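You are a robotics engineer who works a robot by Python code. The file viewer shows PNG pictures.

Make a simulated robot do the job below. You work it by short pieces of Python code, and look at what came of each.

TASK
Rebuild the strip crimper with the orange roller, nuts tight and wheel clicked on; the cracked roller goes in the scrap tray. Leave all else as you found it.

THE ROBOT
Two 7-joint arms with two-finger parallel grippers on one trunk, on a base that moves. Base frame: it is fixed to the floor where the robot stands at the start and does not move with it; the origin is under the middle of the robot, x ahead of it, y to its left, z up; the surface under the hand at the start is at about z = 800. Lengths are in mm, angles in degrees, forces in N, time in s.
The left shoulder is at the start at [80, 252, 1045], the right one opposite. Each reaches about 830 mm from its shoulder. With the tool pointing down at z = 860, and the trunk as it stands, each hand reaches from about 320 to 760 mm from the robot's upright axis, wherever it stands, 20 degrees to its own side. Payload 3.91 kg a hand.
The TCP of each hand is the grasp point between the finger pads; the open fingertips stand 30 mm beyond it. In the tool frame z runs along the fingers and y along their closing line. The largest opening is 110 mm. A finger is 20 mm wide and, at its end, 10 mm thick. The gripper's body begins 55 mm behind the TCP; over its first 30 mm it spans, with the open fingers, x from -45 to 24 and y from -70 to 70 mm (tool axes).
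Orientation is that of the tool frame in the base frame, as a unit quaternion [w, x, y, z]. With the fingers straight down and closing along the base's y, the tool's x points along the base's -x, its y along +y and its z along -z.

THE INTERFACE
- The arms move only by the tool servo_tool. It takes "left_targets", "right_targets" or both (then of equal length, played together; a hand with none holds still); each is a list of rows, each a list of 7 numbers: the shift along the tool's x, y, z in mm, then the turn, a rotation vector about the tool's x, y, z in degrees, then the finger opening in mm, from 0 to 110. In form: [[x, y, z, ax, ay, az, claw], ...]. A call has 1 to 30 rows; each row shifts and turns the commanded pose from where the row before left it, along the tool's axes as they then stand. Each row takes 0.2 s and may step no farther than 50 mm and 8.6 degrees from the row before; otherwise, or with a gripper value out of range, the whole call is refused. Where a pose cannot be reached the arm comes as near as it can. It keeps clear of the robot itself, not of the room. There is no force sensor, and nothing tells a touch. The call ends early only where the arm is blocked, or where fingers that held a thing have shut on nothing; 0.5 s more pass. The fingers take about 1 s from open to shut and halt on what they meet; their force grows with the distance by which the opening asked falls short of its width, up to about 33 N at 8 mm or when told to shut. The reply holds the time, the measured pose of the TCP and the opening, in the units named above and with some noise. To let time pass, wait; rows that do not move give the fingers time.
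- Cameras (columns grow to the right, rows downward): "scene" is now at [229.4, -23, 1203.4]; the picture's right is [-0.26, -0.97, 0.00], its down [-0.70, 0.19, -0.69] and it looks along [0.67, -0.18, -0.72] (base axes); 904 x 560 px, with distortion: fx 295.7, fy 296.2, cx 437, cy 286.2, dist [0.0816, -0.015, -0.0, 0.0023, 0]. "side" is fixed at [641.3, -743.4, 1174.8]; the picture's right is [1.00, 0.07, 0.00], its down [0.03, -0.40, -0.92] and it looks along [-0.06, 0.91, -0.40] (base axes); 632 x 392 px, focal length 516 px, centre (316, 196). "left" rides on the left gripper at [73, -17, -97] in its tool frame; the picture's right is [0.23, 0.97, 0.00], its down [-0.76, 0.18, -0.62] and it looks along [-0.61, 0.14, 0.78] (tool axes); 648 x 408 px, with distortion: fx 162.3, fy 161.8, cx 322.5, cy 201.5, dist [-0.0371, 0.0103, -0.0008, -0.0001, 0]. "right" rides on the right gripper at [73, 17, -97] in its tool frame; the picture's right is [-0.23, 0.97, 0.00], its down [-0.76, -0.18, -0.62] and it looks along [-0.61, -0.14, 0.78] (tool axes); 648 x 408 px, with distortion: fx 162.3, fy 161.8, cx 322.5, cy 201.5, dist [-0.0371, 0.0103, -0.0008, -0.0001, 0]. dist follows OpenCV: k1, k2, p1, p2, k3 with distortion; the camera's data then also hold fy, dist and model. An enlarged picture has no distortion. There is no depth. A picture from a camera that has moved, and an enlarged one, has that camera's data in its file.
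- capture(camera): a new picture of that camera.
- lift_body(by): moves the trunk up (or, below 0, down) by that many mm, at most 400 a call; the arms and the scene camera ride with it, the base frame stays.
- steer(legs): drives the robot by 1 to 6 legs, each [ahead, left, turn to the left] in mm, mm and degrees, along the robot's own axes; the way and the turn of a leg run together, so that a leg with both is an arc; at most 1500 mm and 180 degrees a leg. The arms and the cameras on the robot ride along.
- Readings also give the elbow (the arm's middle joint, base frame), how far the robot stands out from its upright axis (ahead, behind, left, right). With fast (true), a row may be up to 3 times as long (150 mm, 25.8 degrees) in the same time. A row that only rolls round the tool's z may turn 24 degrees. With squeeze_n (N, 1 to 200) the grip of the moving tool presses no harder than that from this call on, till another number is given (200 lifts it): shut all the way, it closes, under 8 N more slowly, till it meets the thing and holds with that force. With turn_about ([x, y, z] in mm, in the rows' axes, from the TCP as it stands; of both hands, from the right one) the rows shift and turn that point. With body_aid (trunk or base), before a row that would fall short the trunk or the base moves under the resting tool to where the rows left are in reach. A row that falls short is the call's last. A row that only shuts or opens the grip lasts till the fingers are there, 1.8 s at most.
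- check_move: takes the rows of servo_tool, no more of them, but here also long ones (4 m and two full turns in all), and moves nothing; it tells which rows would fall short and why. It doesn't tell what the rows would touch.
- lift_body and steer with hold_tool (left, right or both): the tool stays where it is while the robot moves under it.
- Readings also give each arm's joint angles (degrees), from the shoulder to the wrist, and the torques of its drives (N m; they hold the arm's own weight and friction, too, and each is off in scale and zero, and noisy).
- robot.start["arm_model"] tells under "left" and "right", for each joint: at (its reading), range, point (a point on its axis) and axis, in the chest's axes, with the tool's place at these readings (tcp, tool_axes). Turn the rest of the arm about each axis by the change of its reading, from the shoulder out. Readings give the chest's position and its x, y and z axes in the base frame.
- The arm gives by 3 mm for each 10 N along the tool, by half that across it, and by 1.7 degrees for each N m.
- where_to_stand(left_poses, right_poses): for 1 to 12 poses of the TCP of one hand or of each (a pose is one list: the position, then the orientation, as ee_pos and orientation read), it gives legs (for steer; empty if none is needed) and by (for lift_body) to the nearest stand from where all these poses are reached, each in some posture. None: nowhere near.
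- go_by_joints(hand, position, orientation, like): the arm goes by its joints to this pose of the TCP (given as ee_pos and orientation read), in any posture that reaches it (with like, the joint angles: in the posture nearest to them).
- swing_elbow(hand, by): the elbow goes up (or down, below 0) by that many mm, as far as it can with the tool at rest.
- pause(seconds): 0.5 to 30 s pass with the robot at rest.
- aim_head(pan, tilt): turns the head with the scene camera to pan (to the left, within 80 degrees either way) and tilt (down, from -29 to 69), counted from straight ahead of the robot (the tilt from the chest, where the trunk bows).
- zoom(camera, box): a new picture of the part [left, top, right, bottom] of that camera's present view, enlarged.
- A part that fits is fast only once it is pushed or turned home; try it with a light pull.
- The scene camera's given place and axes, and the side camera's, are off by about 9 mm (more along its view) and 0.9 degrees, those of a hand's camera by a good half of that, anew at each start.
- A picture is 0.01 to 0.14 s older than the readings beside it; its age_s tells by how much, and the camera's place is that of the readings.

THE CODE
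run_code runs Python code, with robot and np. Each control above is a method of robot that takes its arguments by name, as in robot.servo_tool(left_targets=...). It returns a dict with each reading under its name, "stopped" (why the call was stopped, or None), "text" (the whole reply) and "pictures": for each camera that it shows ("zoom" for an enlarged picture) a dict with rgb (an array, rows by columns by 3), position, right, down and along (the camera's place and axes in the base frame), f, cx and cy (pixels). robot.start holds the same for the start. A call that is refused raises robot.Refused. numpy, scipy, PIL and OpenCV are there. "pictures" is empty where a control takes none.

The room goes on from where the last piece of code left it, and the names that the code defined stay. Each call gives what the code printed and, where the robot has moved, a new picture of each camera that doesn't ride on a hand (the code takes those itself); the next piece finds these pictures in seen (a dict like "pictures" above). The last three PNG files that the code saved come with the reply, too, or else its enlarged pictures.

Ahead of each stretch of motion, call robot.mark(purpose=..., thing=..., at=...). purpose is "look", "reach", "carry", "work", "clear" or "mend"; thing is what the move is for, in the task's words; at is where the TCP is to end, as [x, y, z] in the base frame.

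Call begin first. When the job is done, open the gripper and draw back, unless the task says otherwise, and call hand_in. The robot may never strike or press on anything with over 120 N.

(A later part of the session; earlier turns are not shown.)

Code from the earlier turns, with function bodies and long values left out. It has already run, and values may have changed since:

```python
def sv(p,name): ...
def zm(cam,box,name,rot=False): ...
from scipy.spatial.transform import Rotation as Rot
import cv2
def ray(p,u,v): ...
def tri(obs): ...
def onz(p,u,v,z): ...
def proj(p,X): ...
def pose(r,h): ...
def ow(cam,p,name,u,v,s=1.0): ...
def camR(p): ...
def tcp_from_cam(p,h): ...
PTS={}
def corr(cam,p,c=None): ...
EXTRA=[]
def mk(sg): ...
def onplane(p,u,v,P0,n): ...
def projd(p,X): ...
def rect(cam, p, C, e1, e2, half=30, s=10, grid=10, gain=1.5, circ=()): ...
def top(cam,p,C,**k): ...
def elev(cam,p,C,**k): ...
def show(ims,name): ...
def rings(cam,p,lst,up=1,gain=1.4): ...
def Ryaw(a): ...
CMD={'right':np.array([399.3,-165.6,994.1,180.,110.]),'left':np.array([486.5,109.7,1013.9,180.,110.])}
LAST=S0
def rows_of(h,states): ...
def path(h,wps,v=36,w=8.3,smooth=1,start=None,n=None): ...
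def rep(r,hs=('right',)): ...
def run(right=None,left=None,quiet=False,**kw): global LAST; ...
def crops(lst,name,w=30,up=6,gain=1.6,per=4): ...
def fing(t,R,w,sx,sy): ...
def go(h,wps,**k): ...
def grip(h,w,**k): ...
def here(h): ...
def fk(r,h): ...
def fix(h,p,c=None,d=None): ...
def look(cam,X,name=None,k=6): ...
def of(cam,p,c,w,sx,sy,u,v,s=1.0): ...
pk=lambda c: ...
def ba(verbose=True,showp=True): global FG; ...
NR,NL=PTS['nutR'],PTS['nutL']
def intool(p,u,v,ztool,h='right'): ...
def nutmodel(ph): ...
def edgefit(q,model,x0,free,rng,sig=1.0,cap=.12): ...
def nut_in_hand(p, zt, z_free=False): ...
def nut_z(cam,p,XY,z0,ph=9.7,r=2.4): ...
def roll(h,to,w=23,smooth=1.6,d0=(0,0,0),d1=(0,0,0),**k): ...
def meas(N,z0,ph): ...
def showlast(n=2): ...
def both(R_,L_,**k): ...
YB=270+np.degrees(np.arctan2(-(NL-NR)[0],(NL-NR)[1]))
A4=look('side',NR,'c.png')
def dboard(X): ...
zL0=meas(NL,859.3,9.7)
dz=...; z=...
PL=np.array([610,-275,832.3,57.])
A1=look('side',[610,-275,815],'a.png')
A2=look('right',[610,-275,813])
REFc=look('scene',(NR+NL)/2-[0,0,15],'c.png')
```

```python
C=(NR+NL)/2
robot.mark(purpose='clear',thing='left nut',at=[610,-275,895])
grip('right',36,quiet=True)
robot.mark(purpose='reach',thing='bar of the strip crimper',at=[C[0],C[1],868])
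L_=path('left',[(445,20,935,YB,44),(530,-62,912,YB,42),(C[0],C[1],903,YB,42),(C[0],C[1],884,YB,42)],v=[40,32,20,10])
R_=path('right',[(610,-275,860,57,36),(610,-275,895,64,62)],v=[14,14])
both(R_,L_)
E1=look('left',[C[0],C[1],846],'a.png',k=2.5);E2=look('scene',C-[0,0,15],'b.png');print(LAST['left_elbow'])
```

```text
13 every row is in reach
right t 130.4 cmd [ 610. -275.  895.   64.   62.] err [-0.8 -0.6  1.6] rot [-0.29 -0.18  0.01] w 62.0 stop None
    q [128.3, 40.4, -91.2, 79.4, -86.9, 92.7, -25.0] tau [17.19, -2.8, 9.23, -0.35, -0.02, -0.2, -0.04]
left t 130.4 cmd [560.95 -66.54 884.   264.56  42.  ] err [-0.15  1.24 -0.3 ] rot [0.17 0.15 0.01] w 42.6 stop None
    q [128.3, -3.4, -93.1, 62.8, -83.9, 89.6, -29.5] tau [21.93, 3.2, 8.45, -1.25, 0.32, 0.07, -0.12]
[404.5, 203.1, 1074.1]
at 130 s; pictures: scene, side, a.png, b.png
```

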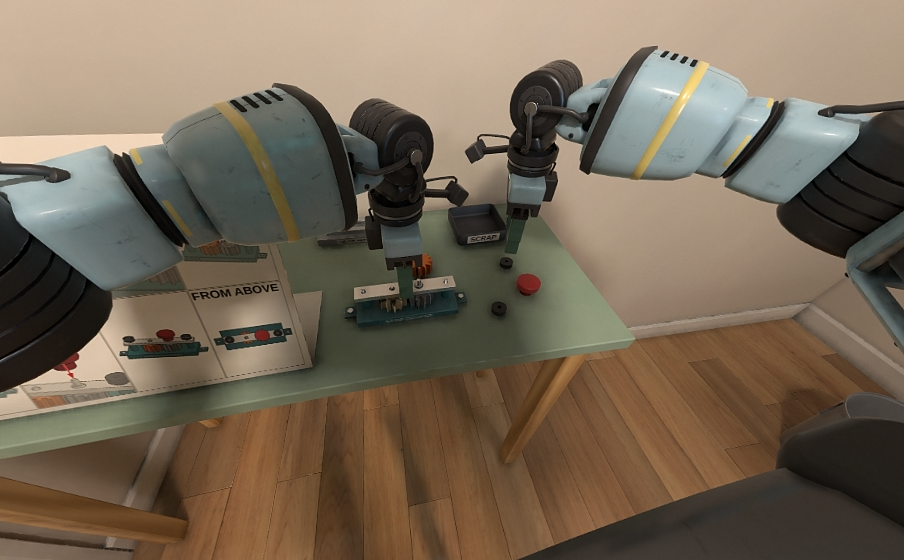

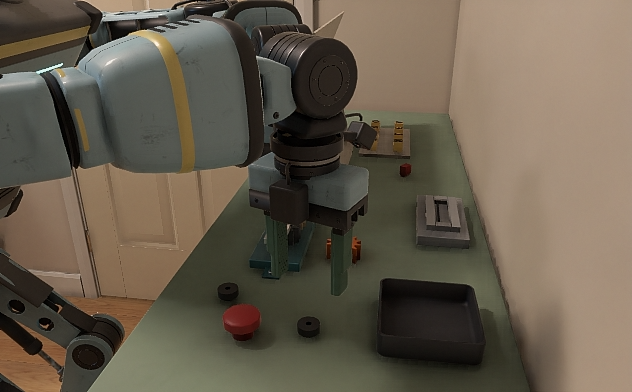

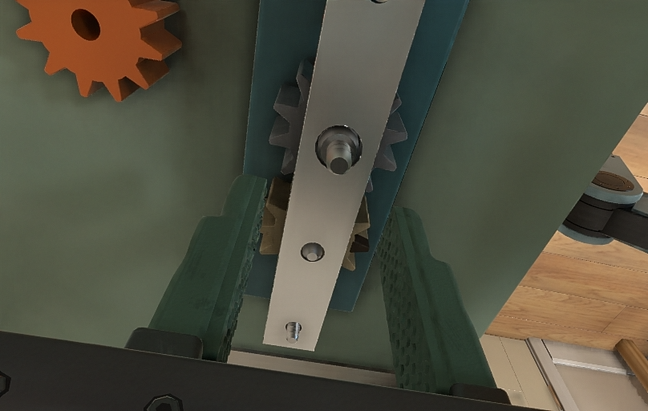

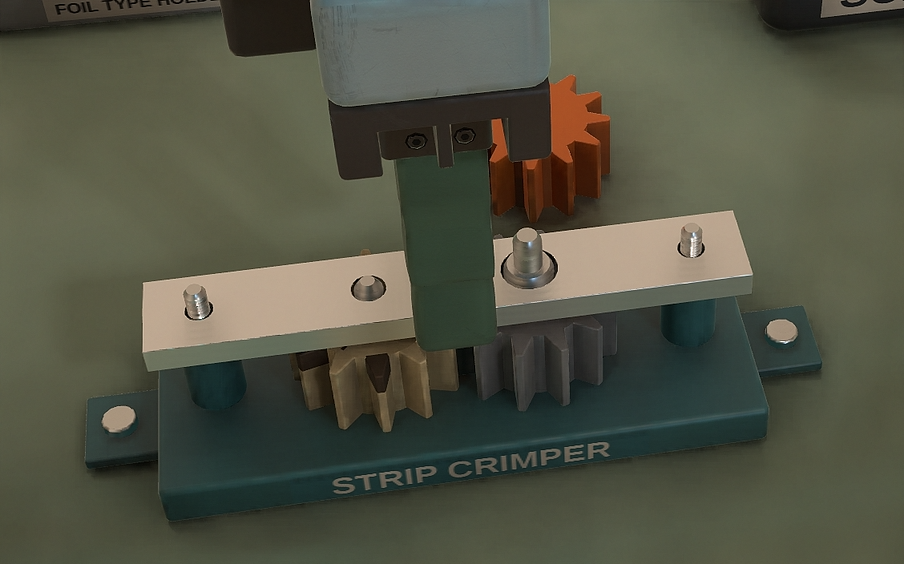

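```python
PTS['studR']=np.array([*NR[:2],854.7]);PTS['studL']=np.array([*NL[:2],854.7])
E3=look('left',[C[0],C[1]-5,855]);E4=look('left',PTS['studR']);E5=look('left',PTS['orange']);E6=look('left',(PTS['pin']+PTS['studL'])/2)
l=[]
for c,p,n in (('left',E3,'shaft'),('left',E6,'pin'),('left',E4,'studR'),('left',E6,'studL'),('left',E5,'orange'),('scene',E2,'studR'),('scene',E2,'studL'),('scene',E2,'shaft')): l.append((p,*proj(corr(c,p),PTS[n]).round()))
tc=(CMD['left'][:3].copy(),Ryaw(CMD['left'][3]))
for c,p,sx,sy in(('left',E3,1,1),('left',E3,1,-1)): l.append((p,*proj(corr(c,p),fing(*tc,42.6,sx,sy)).round()))
for c,p,n in (('left',E4,'barNR'),('left',E4,'barFR')): l.append((p,*proj(corr(c,p),PTS[n]).round()))
crops(l,'a.png',gain=1.8)
# front tooth of the cracked roller in elevation
P=PTS['pin'];a=np.radians(175);T=np.array([P[0]+24.2*np.cos(a),P[1]+24.2*np.sin(a),830])
a=np.radians(160);T2=np.array([PTS['shaft'][0]+24.2*np.cos(a),PTS['shaft'][1]+24.2*np.sin(a),830])
a=np.radians(-5);T3=np.array([P[0]+24.2*np.cos(a),P[1]+24.2*np.sin(a),830])
show([elev('scene',REFc,T,half=25,grid=5),elev('scene',REFc,T2,half=25,grid=5),elev('side',A4,T3,half=25,grid=5)],'b.png')
```

```text
at 130 s; pictures: a.png, b.png
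```

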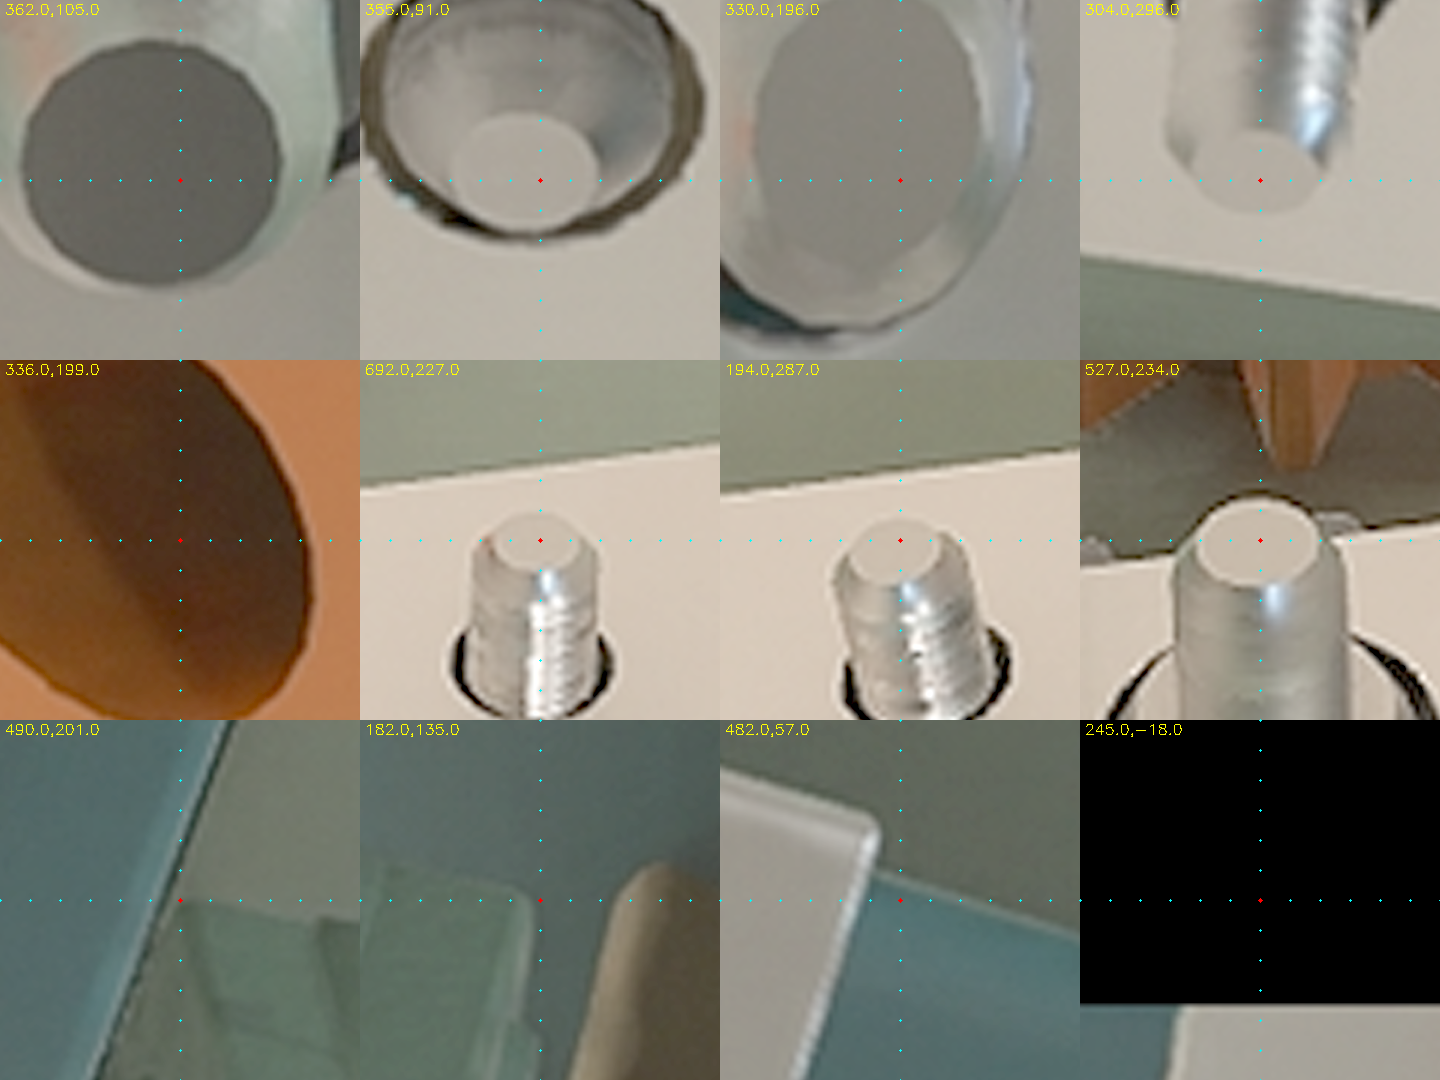

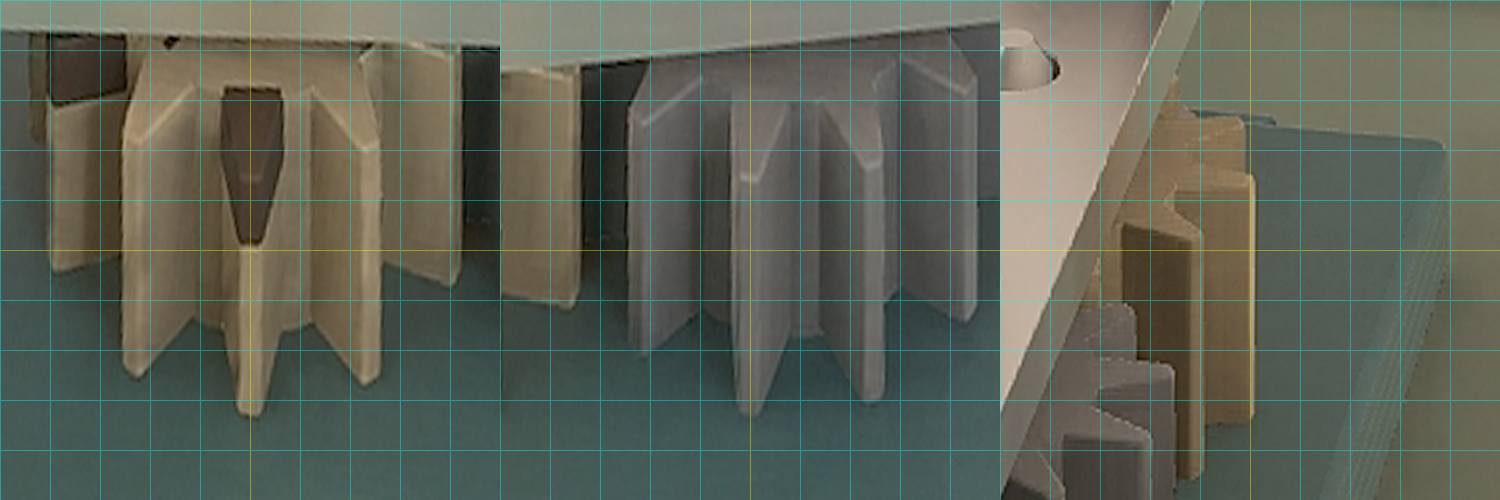

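```python
c=CMD['left']
ow('left',E3,'shaft',357.3,102.3);ow('left',E6,'pin',352.5,89.6);ow('left',E4,'studR',324.5,187,2);ow('left',E6,'studL',303.3,294.5);ow('left',E4,'barNR',479.3,43.5,2)
g=E5['rgb'].astype(float)[120:280,250:400,0];m=g<(g.max()+g[60:90,60:90].mean())/2*1.0;yy,xx=np.nonzero(m);print(xx.mean()+250,yy.mean()+120,m.sum())
ow('left',E5,'orange',xx.mean()+250,yy.mean()+120,2)
ow('scene',E2,'studR',691.5,227.3,.7);ow('scene',E2,'studL',193.2,289,.7);ow('side',A4,'studR',317,215,1)
of('left',E3,c,42.6,1,1,490,201,1.5);of('left',E3,c,42.6,1,-1,180.7,134,1.5)
EXTRA.append(lambda P:list((P['studR']-P['nutR'])[:2]/.1)+list((P['studL']-P['nutL'])[:2]/.1)+[(P['studR'][2]-P['studL'][2])/.1])
ba()
```

```text
323.93216280925776 193.48204309656825 3759
cost 30.647881446867668 FG [ 9.62 29.98  0.91]
scene [ 0.42  6.38 -3.61  0.1   0.98  0.19]
side [ 6.47  0.8  -0.22 -0.29  0.32  0.15]
left [ 1.75 -2.53  5.05 -0.23 -0.09 -0.23]
right [-3.32  5.45  6.31  0.4   0.25 -0.27]
barFR [ 566.34 -150.22  846.14] [0.34 0.39 0.54]
barNL [556.12  17.2  846.12] [0.64 0.51 0.55]
barNR [ 540.41 -147.94  846.12] [0.3  0.32 0.51]
nutL [567.3    1.04 859.42] [0.33 0.4  0.47]
nutR [ 554.67 -134.17  859.33] [0.26 0.3  0.43]
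orange [ 646.21 -109.87  823.37] [0.41 0.36 0.6 ]
pin [563.02 -44.2  849.4 ] [0.27 0.33 0.46]
screwL [570.1   30.18 806.12] [0.74 0.56 0.68]
screwR [ 552.23 -163.14  806.12] [0.47 0.45 0.66]
shaft [559.02 -88.34 859.55] [0.26 0.3  0.47]
studL [567.27   1.09 854.56] [0.33 0.4  0.46]
studR [ 554.67 -134.14  854.57] [0.26 0.3  0.45]
(486.5, 109.7, 1013.9, 180.0, 110.0) [ 0.13 -0.1  -0.49 -0.06 -0.   -0.07]
(399.3, -165.6, 994.1, 180.0, 110.0) [ 0.11 -0.07  0.06 -0.    0.   -0.02]
(558.9, -87.4, 914.0, 83.5, 62.0) [ 0.29  0.85 -0.4   0.06 -0.04  0.06]
(558.6, -89.7, 921.0, 83.5, 0.0) [-0.17 -0.82  0.03 -0.01 -0.01  0.05]
(558.6, -89.7, 889.0, 83.5, 0.0) [ 0.18 -0.47  0.36 -0.03 -0.    0.01]
(554.43, -133.8, 895.0, -80.3, 40.0) [-0.11  0.14  0.35 -0.   -0.01 -0.02]
(560.95, -66.54, 884.0, 264.56, 42.0) [-0.34  0.4  -0.26  0.04  0.04 -0.07]
('right', 'nutL', array([-2.8, -2.2]))
at 130 s; pictures: none, as the robot has not moved
```

```python
NR,NL=PTS['nutR'].copy(),PTS['nutL'].copy();C=(NR+NL)/2
BX,BY=561.1,-66.6
go('left',[(BX,BY,869.3,YB,38)],v=8)
grip('left',0)
def barpics(): return [look('left',PTS['studR']),look('left',PTS['shaft']),look('left',(PTS['pin']+PTS['studL'])/2),look('scene',C-[0,0,8])]
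BP0=barpics()
robot.mark(purpose='carry',thing='bar of the strip crimper',at=[430,120,950])
go('left',[(BX,BY,884,YB,0),(BX,BY,896,YB,0)],v=[4,7])
BP1=barpics()
show([p['rgb'] for p in BP0[:3]],'a.png');show([p['rgb'] for p in BP1[:3]],'b.png');show([BP0[3]['rgb'],BP1[3]['rgb']],'c.png')
```

```text
left t 131.8 cmd [561.1  -66.6  869.3  264.56  38.  ] err [-0.6 -0.2 -1.3] rot [0.17 0.15 0.01] w 36.6 stop None
    q [127.0, -3.5, -93.8, 62.8, -84.8, 88.3, -29.4] tau [22.06, 2.68, 8.52, -1.66, 0.39, 0.19, -0.2]
left t 132.4 cmd [561.1  -66.6  869.3  264.56   0.  ] err [-0.6 -0.2 -1.1] rot [0.17 0.15 0.01] w 25.0 stop None
    q [127.0, -3.5, -93.8, 62.8, -84.8, 88.4, -29.4] tau [22.09, 2.3, 8.16, -1.63, 0.36, 0.2, -0.18]
left t 134.2 cmd [561.1  -66.6  896.   264.56   0.  ] err [ 0.4  0.2 -1.2] rot [0.17 0.15 0.01] w 24.9 stop None
    q [129.2, -3.8, -92.3, 62.0, -83.4, 90.6, -29.8] tau [22.76, 2.44, 8.47, -1.91, 0.41, 0.24, -0.22]
at 134 s; pictures: scene, side, a.png, b.png, c.png
```

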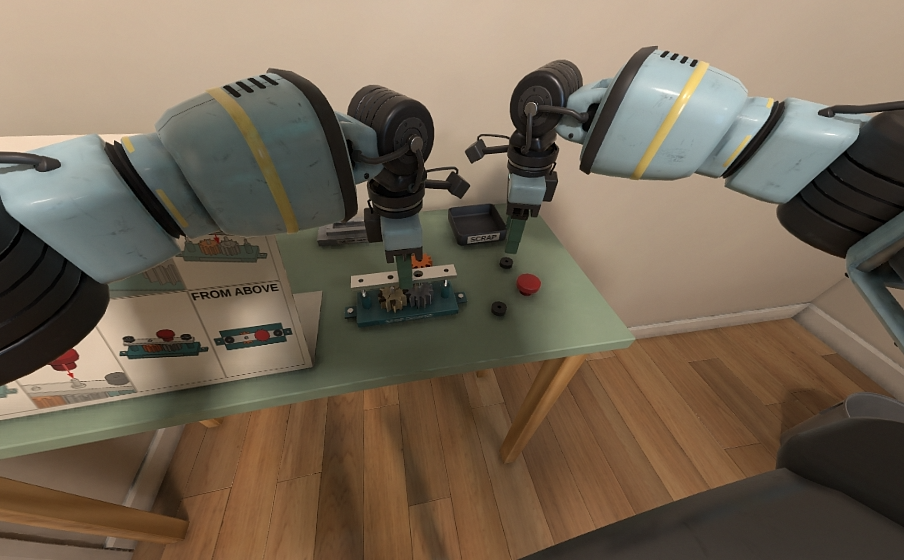

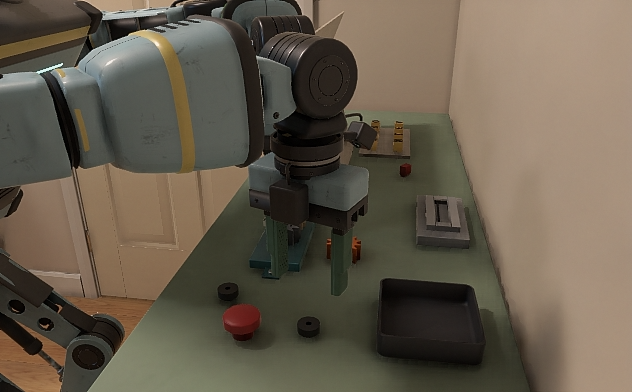

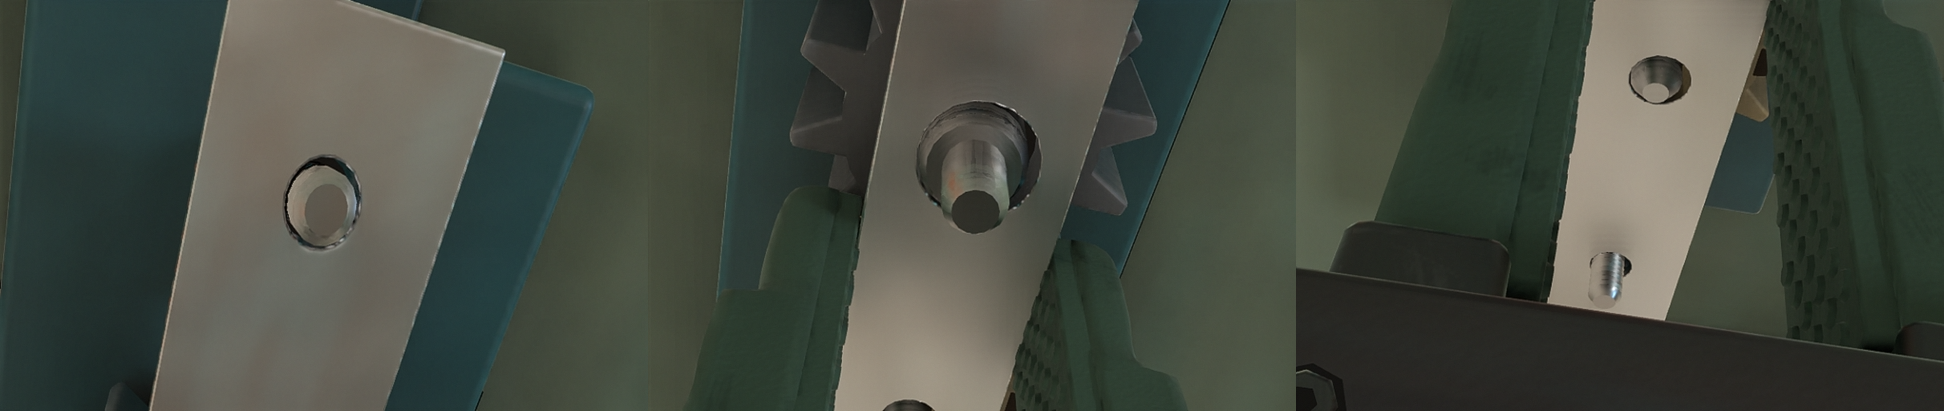

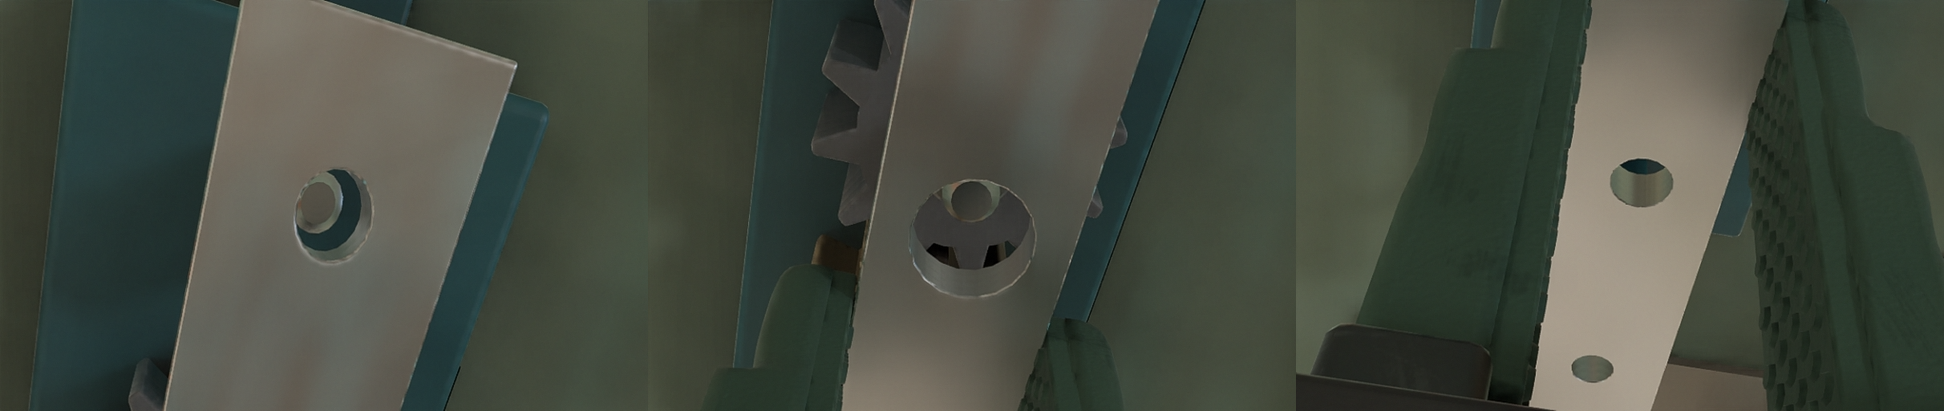

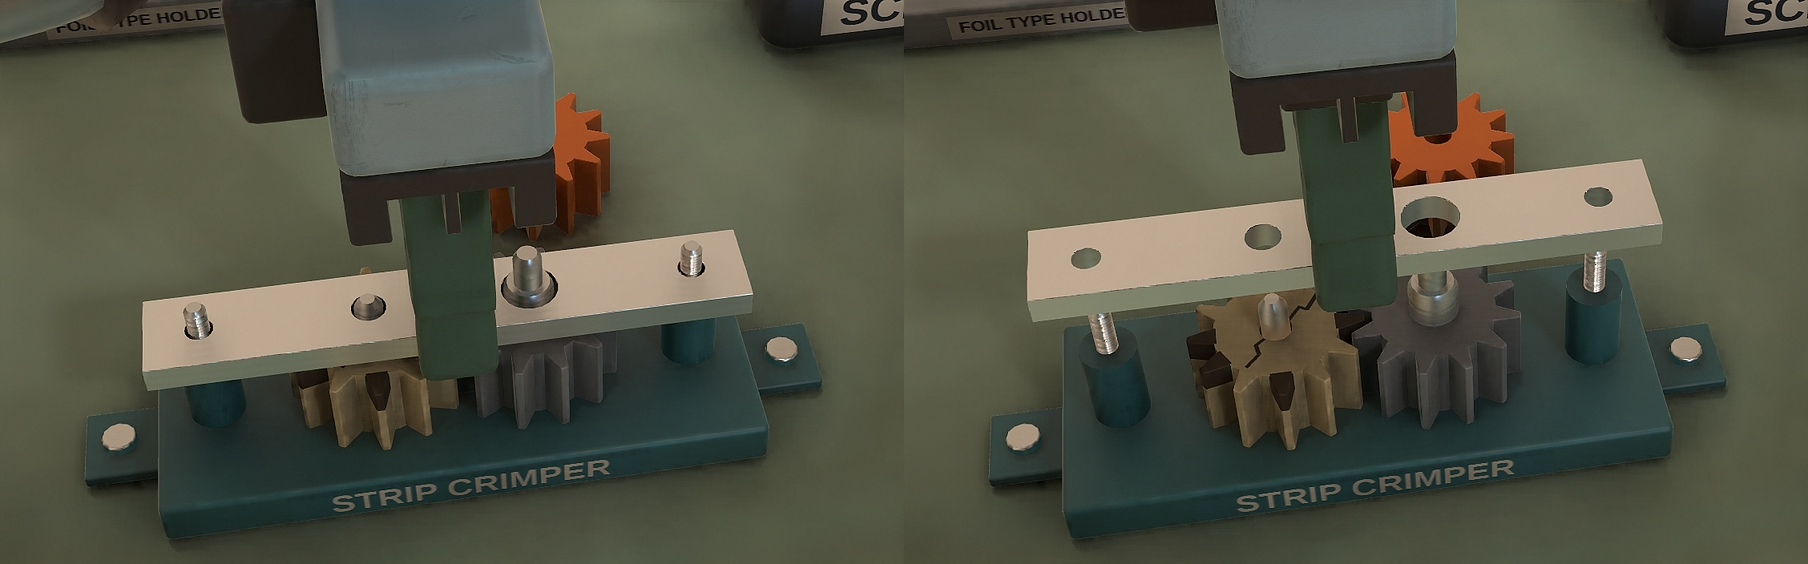

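```python
P=PTS['pin'].copy()
L_=path('left',[(548,-65,912,YB,0),(468,-35,928,YB,0),(430,120,950,YB,0)],v=[14,28,34])
R_=[CMD['right'].copy()]*5+path('right',[(600,-220,904,66,62),(P[0]+3,P[1]-14,904,70,60),(P[0],P[1],896,70,60),(P[0],P[1],874,70,60)],v=[32,36,16,12])
robot.mark(purpose='reach',thing='cracked roller',at=[P[0],P[1],851])
both(R_,L_)
F1=look('right',[P[0],P[1],837],k=4);F2=look('scene',C-[0,0,20],'b.png');F3=look('side',[P[0],P[1]-20,837],'c.png')
show([top('right',F1,[P[0],P[1],837],half=40,s=8,circ=(24.2,)),top('scene',F2,[*PTS['shaft'][:2],837],half=40,s=8,circ=(24.2,))],'a.png')
```

```text
16 every row is in reach
right t 137.7 cmd [563.02 -44.2  874.    70.    60.  ] err [ 0.08 -0.7  -0.1 ] rot [-0.09 -0.07 -0.11] w 59.3 stop None
    q [126.7, 15.4, -91.9, 81.0, -86.8, 89.7, -4.3] tau [18.5, -2.04, 9.09, -0.18, -0.08, -0.35, -0.08]
left t 137.7 cmd [430.   120.   950.   264.56   0.  ] err [ 0.4 -0.2 -2. ] rot [0.17 0.15 0.01] w 24.9 stop None
    q [136.3, 35.0, -88.2, 117.0, -76.1, 93.6, -12.9] tau [17.76, 0.98, 8.96, -2.45, 0.37, 0.16, -0.17]
at 138 s; pictures: scene, side, b.png, c.png, a.png
```

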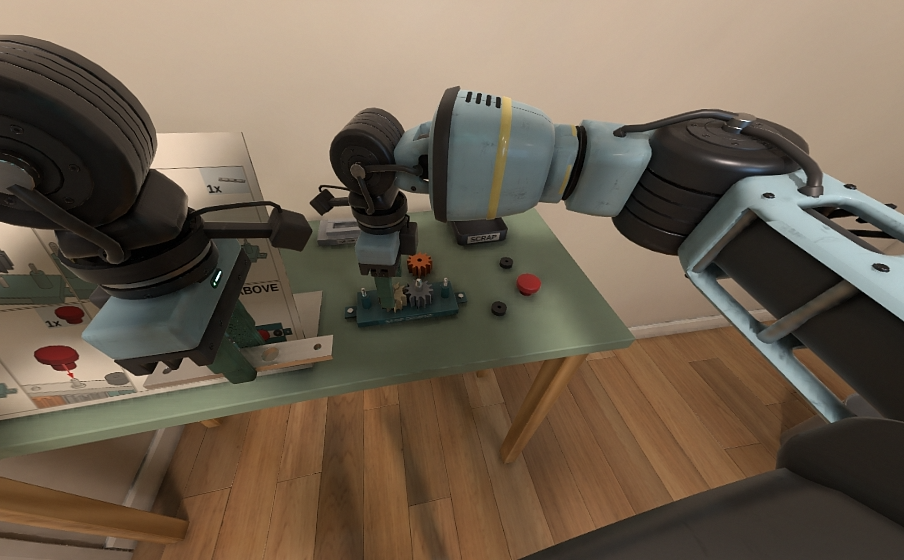

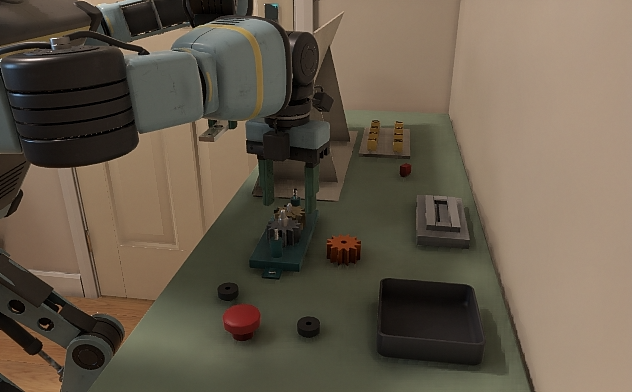

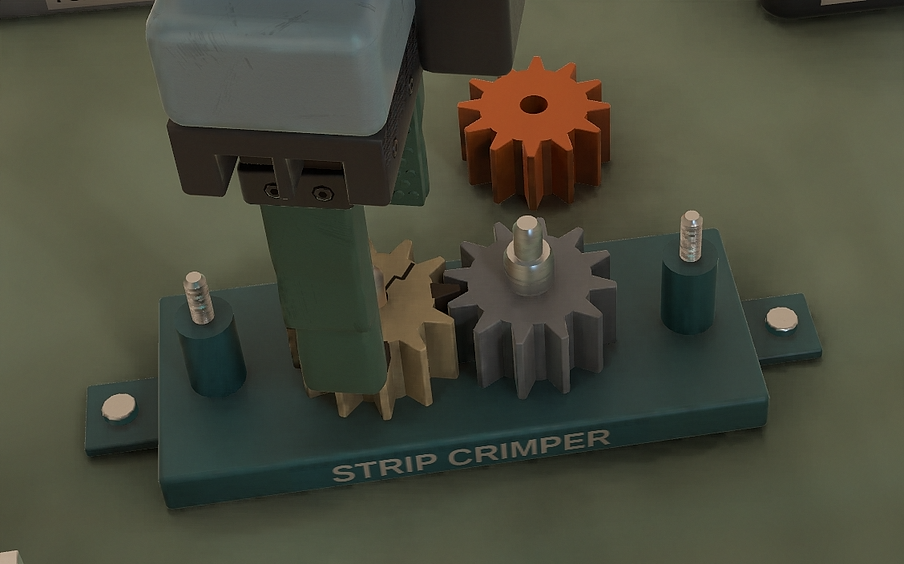

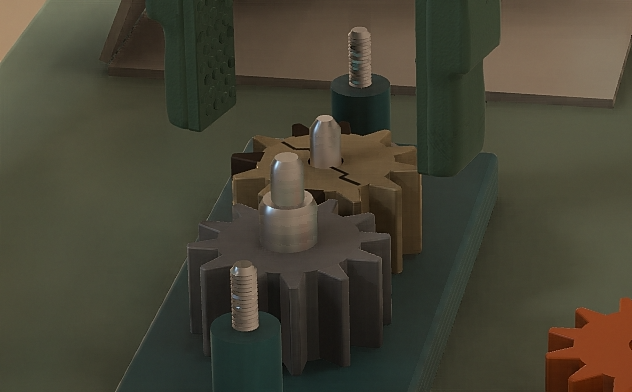

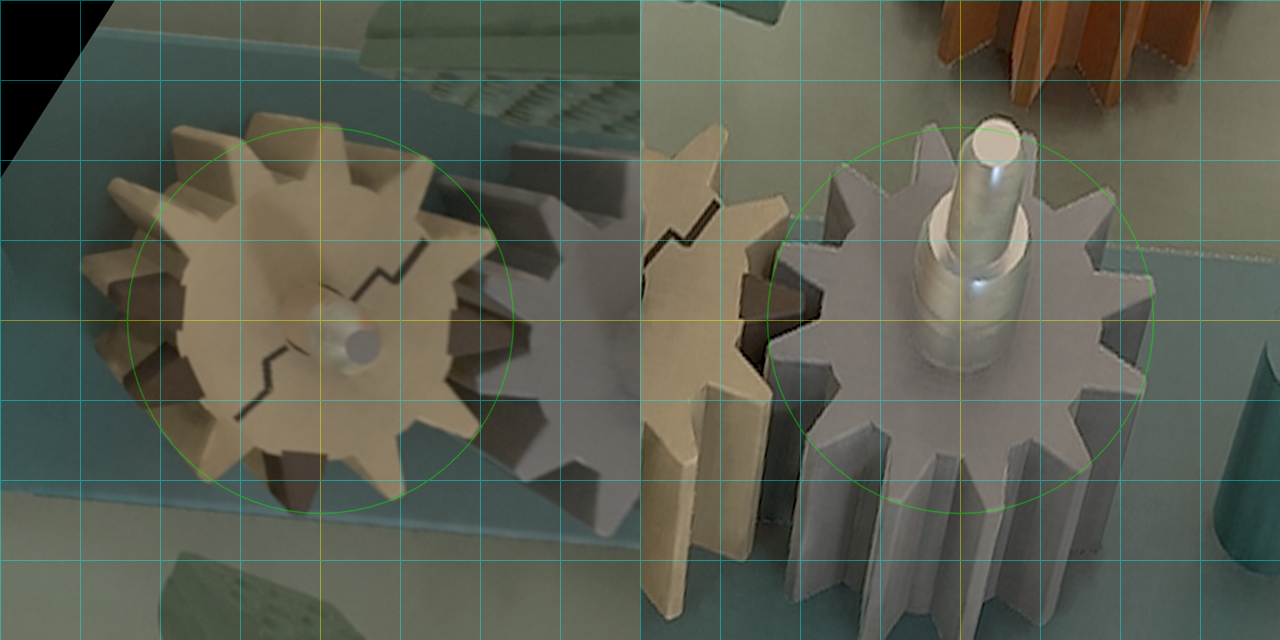

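```python
go('right',[(P[0],P[1],852,70,58)],v=12)
grip('right',0)
robot.mark(purpose='carry',thing='cracked roller',at=[738,-261,842])
go('right',[(P[0],P[1],866,70,0),(P[0],P[1],892,70,0),(P[0],P[1],908,70,0)],v=[6,10,12])
F2=look('scene',C-[0,0,10],'b.png');F3=look('side',[P[0],P[1]-20,850],'c.png',k=5)
T1=look('side',[741,-262,815],k=4);T2=look('scene',[741,-262,815])
show([top('side',T1,[741,-262,829],half=80,s=4),top('scene',T2,[741,-262,829],half=80,s=4),top('side',T1,[741,-262,803],half=80,s=4)],'a.png')
for yw in(70,-5):
    st=path('right',[(600,-95,918,70,0),(738,-261,905,yw,0),(738,-261,842,yw,0)]);print(robot.check_move(right_targets=rows_of('right',st))['text'])
```

```text
right t 138.8 cmd [563.02 -44.2  852.    70.    58.  ] err [-1.32 -0.6   1.  ] rot [-0.09 -0.07 -0.11] w 59.3 stop None
    q [124.8, 15.4, -92.9, 81.1, -88.3, 87.9, -4.2] tau [18.11, -1.69, 9.11, 0.27, -0.06, -0.24, -0.02]
right t 139.8 cmd [563.02 -44.2  852.    70.     0.  ] err [-1.32 -0.7   1.2 ] rot [-0.09 -0.07 -0.11] w 46.4 stop None
    q [124.8, 15.4, -92.8, 81.1, -88.3, 88.0, -4.3] tau [17.73, -2.59, 9.22, -0.23, -0.06, -0.22, -0.08]
right t 141.8 cmd [563.02 -44.2  908.    70.     0.  ] err [ 0.78 -0.7   1.  ] rot [-0.09 -0.07 -0.11] w 46.4 stop None
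    q [129.3, 15.1, -89.7, 80.1, -84.7, 92.9, -4.7] tau [18.24, -2.39, 9.15, -0.71, 0.04, -0.12, -0.06]
right hand would fall short: row 9, 10 (row 9: the arm is stretched; short by 13.0 mm and 0.0 degrees; the last pose is in reach with the trunk moved by -100.0 mm; with body_aid the robot looks for a place from which the rows are in reach)
right hand would fall short: row 12, 13 (row 12: the arm is stretched; short by 19.0 mm and 6.0 degrees; the last pose is in reach with the trunk moved by -100.0 mm; with body_aid the robot looks for a place from which the rows are in reach)
at 142 s; pictures: scene, side, b.png, c.png, a.png
```

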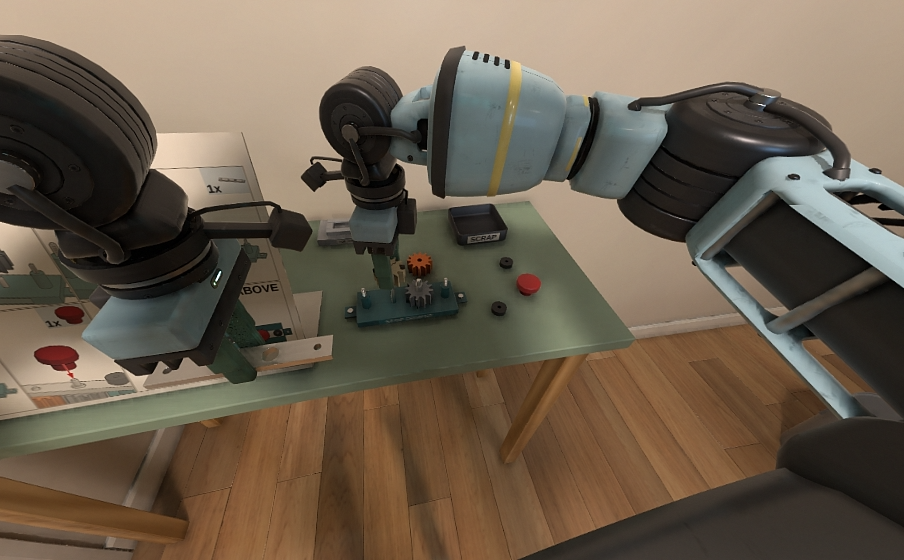

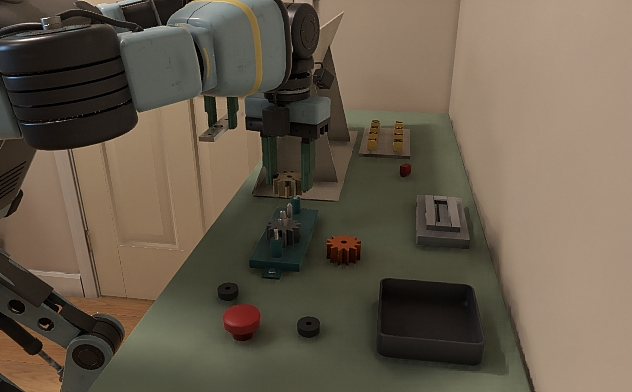

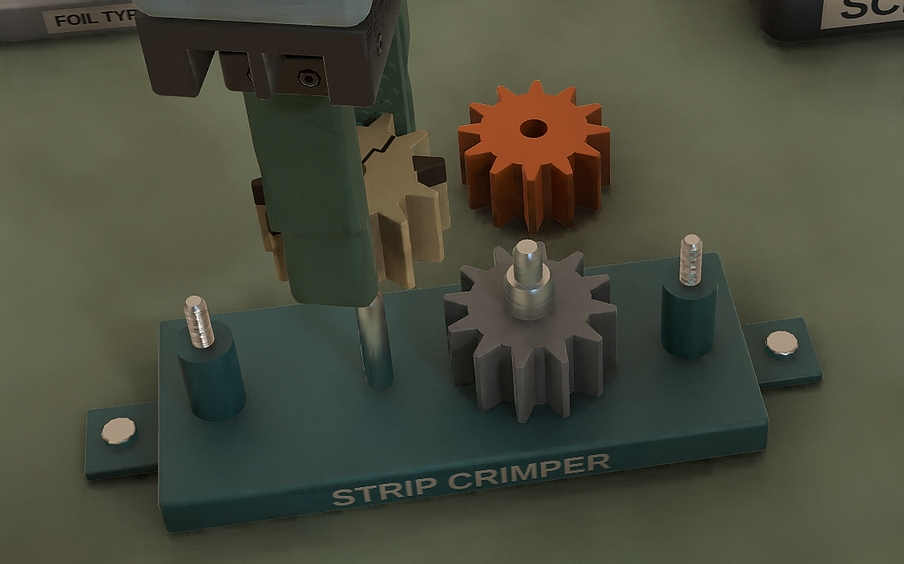

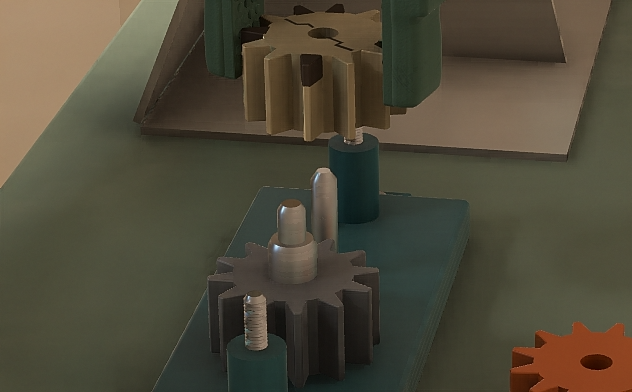

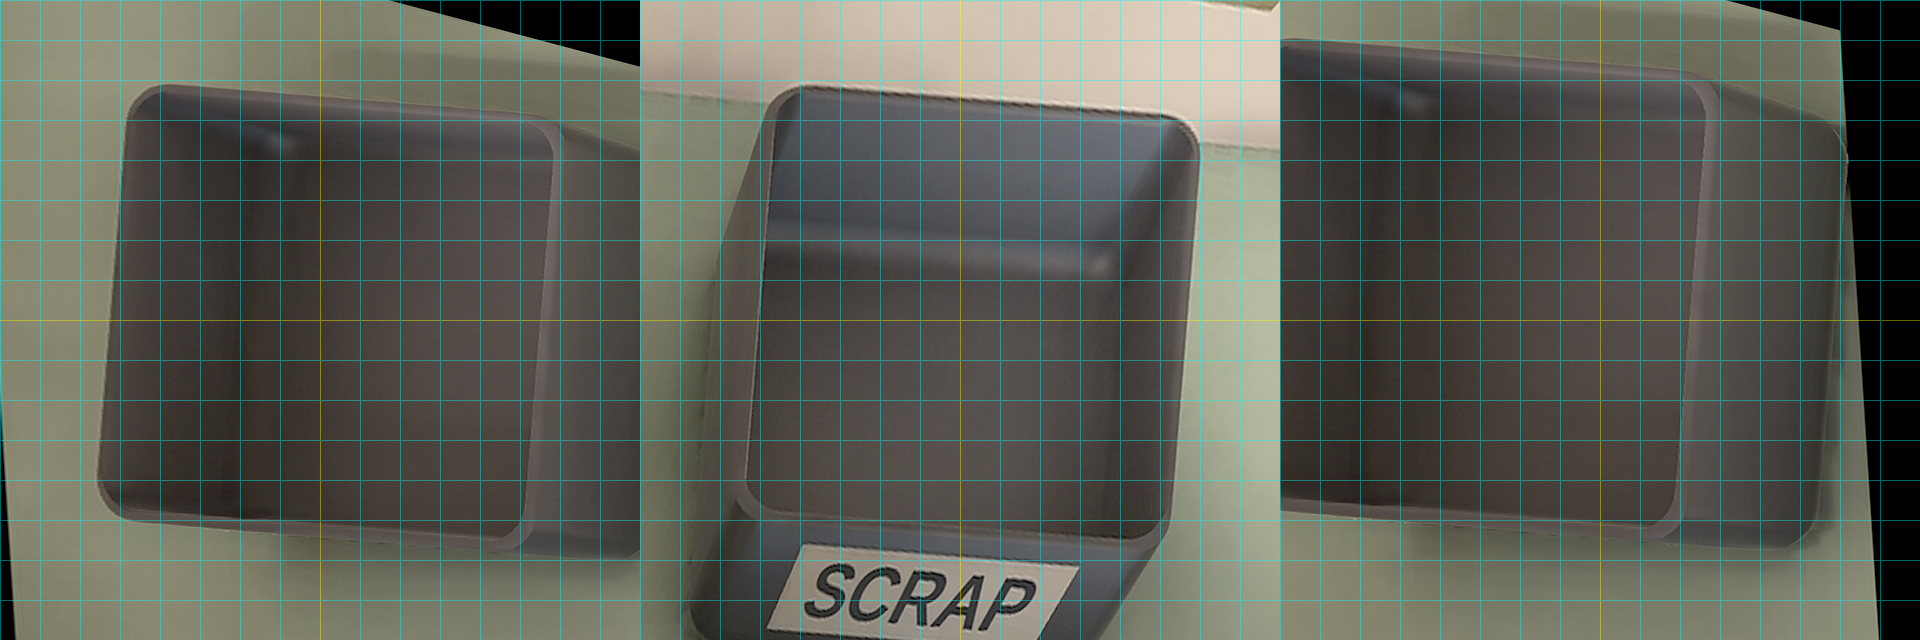

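```python
LEANF=None
def Rs(h,s):
    R=Ryaw(s[3])
    if h=='right' and LEANF is not None: R=Rot.from_rotvec([0,-np.radians(LEANF(s)),0]).as_matrix()@R
    return R
def rows_of(h,states):
    cur=CMD[h].copy();rows=[]
    for s in states:
        s=np.array(s,float);R=Rs(h,cur);d=R.T@(s[:3]-cur[:3]);w=np.degrees(Rot.from_matrix(R.T@Rs(h,s)).as_rotvec())
        rows.append([round(float(x),6) for x in(*d,*w)]+[float(np.clip(s[4],0,110))]);cur=s
    return rows
LEANF=lambda s:9*np.clip((-125-s[1])/138,0,1)
st=path('right',[(590,-72,914,66,0),(728,-260,900,45,0),(729.8,-263,880,45,0),(729.8,-263,854,45,0),(729.8,-263,845,45,0)],v=[28,40,22,18,5])
ck=robot.check_move(right_targets=rows_of('right',st))['text'];print(ck)
if 'every row' in ck:
    run(right=st)
    T1=look('side',[741,-262,825],'a.png',k=3);T2=look('scene',[741,-262,825],'b.png')
```

```text
every row is in reach
right t 144.7 cmd [ 729.8 -263.   845.    45.     0. ] err [-0.2 -2.4  3. ] rot [-0.25 -9.29 -0.41] w 46.4 stop None
    q [122.4, 21.1, -90.9, 41.6, -93.2, 80.1, -23.8] tau [20.2, -1.95, 7.07, 0.81, 0.0, -0.27, -0.11]
at 145 s; pictures: scene, side, a.png, b.png
```

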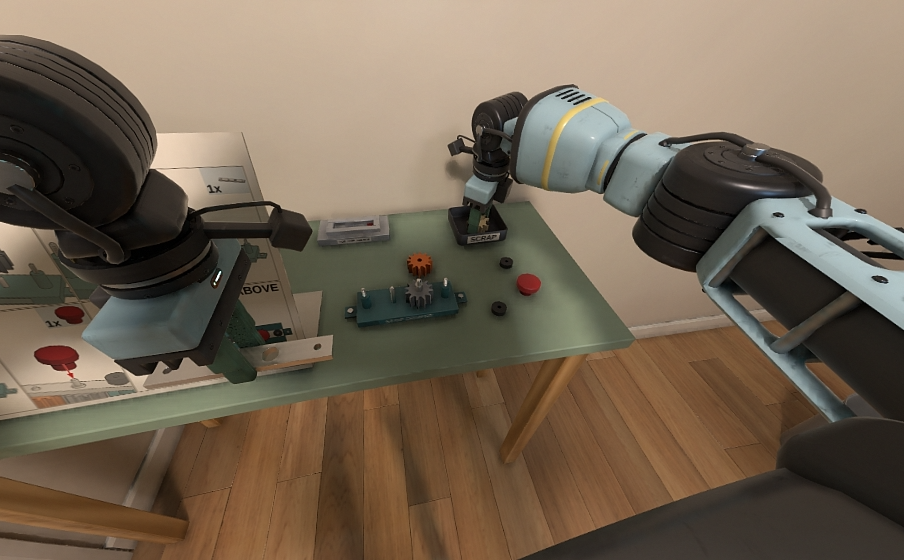

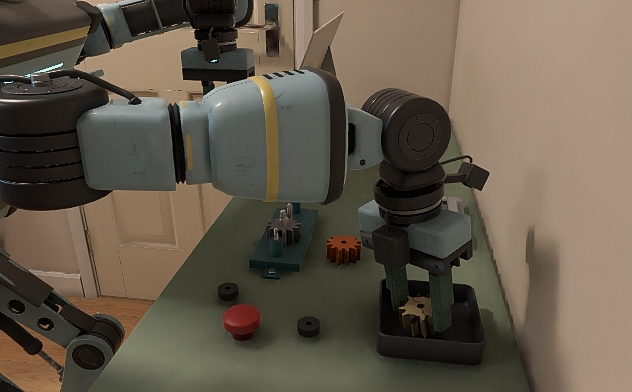

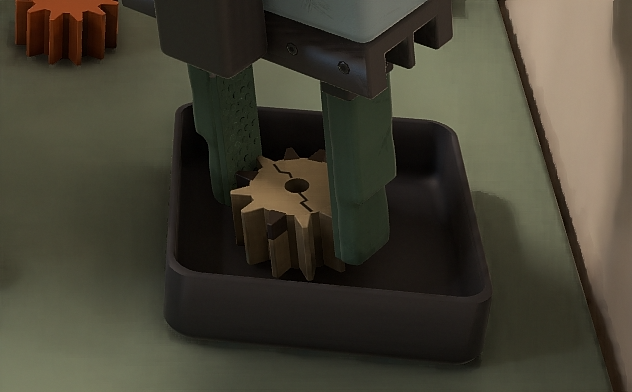

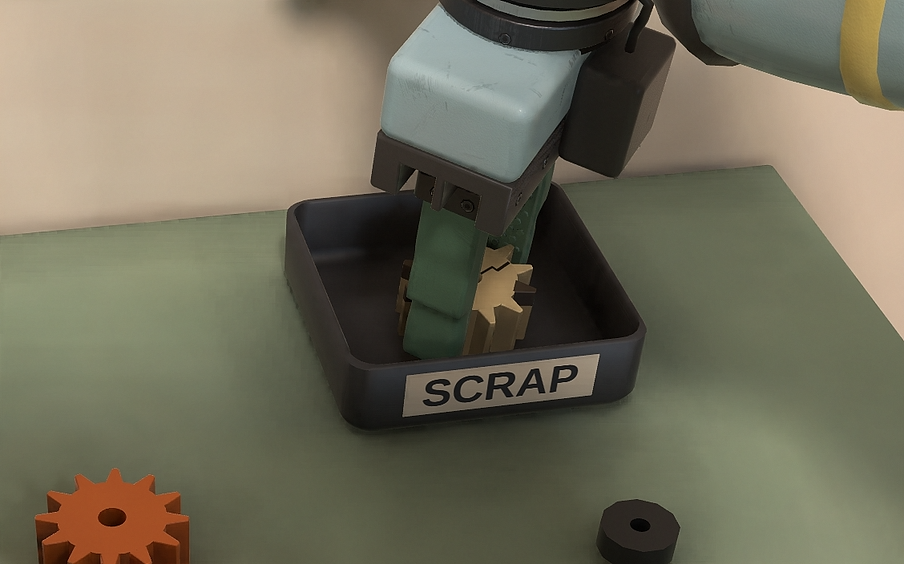

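```python
O=PTS['orange'].copy()
robot.mark(purpose='clear',thing='cracked roller',at=[724,-263,884])
grip('right',60,quiet=True)
robot.mark(purpose='reach',thing='orange roller',at=[O[0],O[1],838])
go('right',[(724,-263,884,45,60),(705,-228,895,48,62),(O[0]+4,O[1]-10,888,59.7,62),(O[0],O[1],876,59.7,62),(O[0],O[1],858,59.7,62)],v=[16,30,36,16,12])
LEANF=None
def gearmodel(ph,hole=True,rt=24.3,wt=1.0,rr=17.6,wr=3.3):
    Pp=[];Pn=[]
    if hole:
        a=np.radians(np.arange(0,360,10));Pn=[np.c_[np.cos(a),np.sin(a)]];Pp=[4.4*Pn[0]]
    for k in range(12):
        b=np.radians(ph+30*k);n=np.array([np.cos(b),np.sin(b)]);t=np.array([-n[1],n[0]])
        for sg in(1,-1):
            A=rr*n+sg*wr*t;B=rt*n+sg*wt*t;d=(B-A)/np.linalg.norm(B-A)
            Pp.append(np.array([A+(B-A)*s for s in(.15,.38,.62,.85)]));Pn.append(np.tile([d[1],-d[0]],(4,1)))
    return np.vstack(Pp),np.vstack(Pn)
F1=look('right',O,k=4.5)
def gear_in_hand(p,zt):
    q=corr('right',fix('right',p,np.zeros(5)));x,s=edgefit(q,gearmodel,[0,0,-zt,15],[0,1,3],[2.8,2.8,5]);return edgefit(q,gearmodel,x,[0,1,2,3],[0,0,0,0])
g,s=gear_in_hand(F1,858-823.4);print(g,s)
F2=look('scene',C-[0,0,10])
gg=edgefit(corr('scene',F2),lambda p:gearmodel(p,False),[*PTS['shaft'][:2],837,10],[0,1,3],[.8,.8,10]);print('grey',gg)
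def ov(q,model,x,up=2):
    im=cv2.resize(q['rgb'],None,fx=up,fy=up,interpolation=cv2.INTER_CUBIC);im=(255*(im/255.)**.7).astype(np.uint8);Pm=model(x[3])[0]
    for u,v in (proj(q,np.c_[Pm,np.zeros(len(Pm))]+x[:3])+.5)*up-.5: cv2.circle(im,(int(u*16),int(v*16)),16,(0,255,0),-1,cv2.LINE_AA,4)
    return im
show([ov(corr('right',fix('right',F1,np.zeros(5))),gearmodel,g)],'a.png');show([ov(corr('scene',F2),lambda p:gearmodel(p,False),gg[0])[300:1000,600:1500]],'b.png')
```

```text
right t 148.0 cmd [ 646.21 -109.87  858.     59.7    62.  ] err [ 0.79 -0.63  2.4 ] rot [-0.08 -0.31 -0.27] w 62.3 stop None
    q [124.7, 14.7, -92.0, 60.1, -88.3, 89.3, -13.9] tau [19.27, -2.35, 7.54, 0.42, -0.03, -0.2, -0.07]
[ -0.91   1.31 -38.5   14.86] 1.02
grey (array([559.2 , -88.37, 837.  ,   9.69]), np.float64(1.1))
at 148 s; pictures: scene, side, a.png, b.png
```

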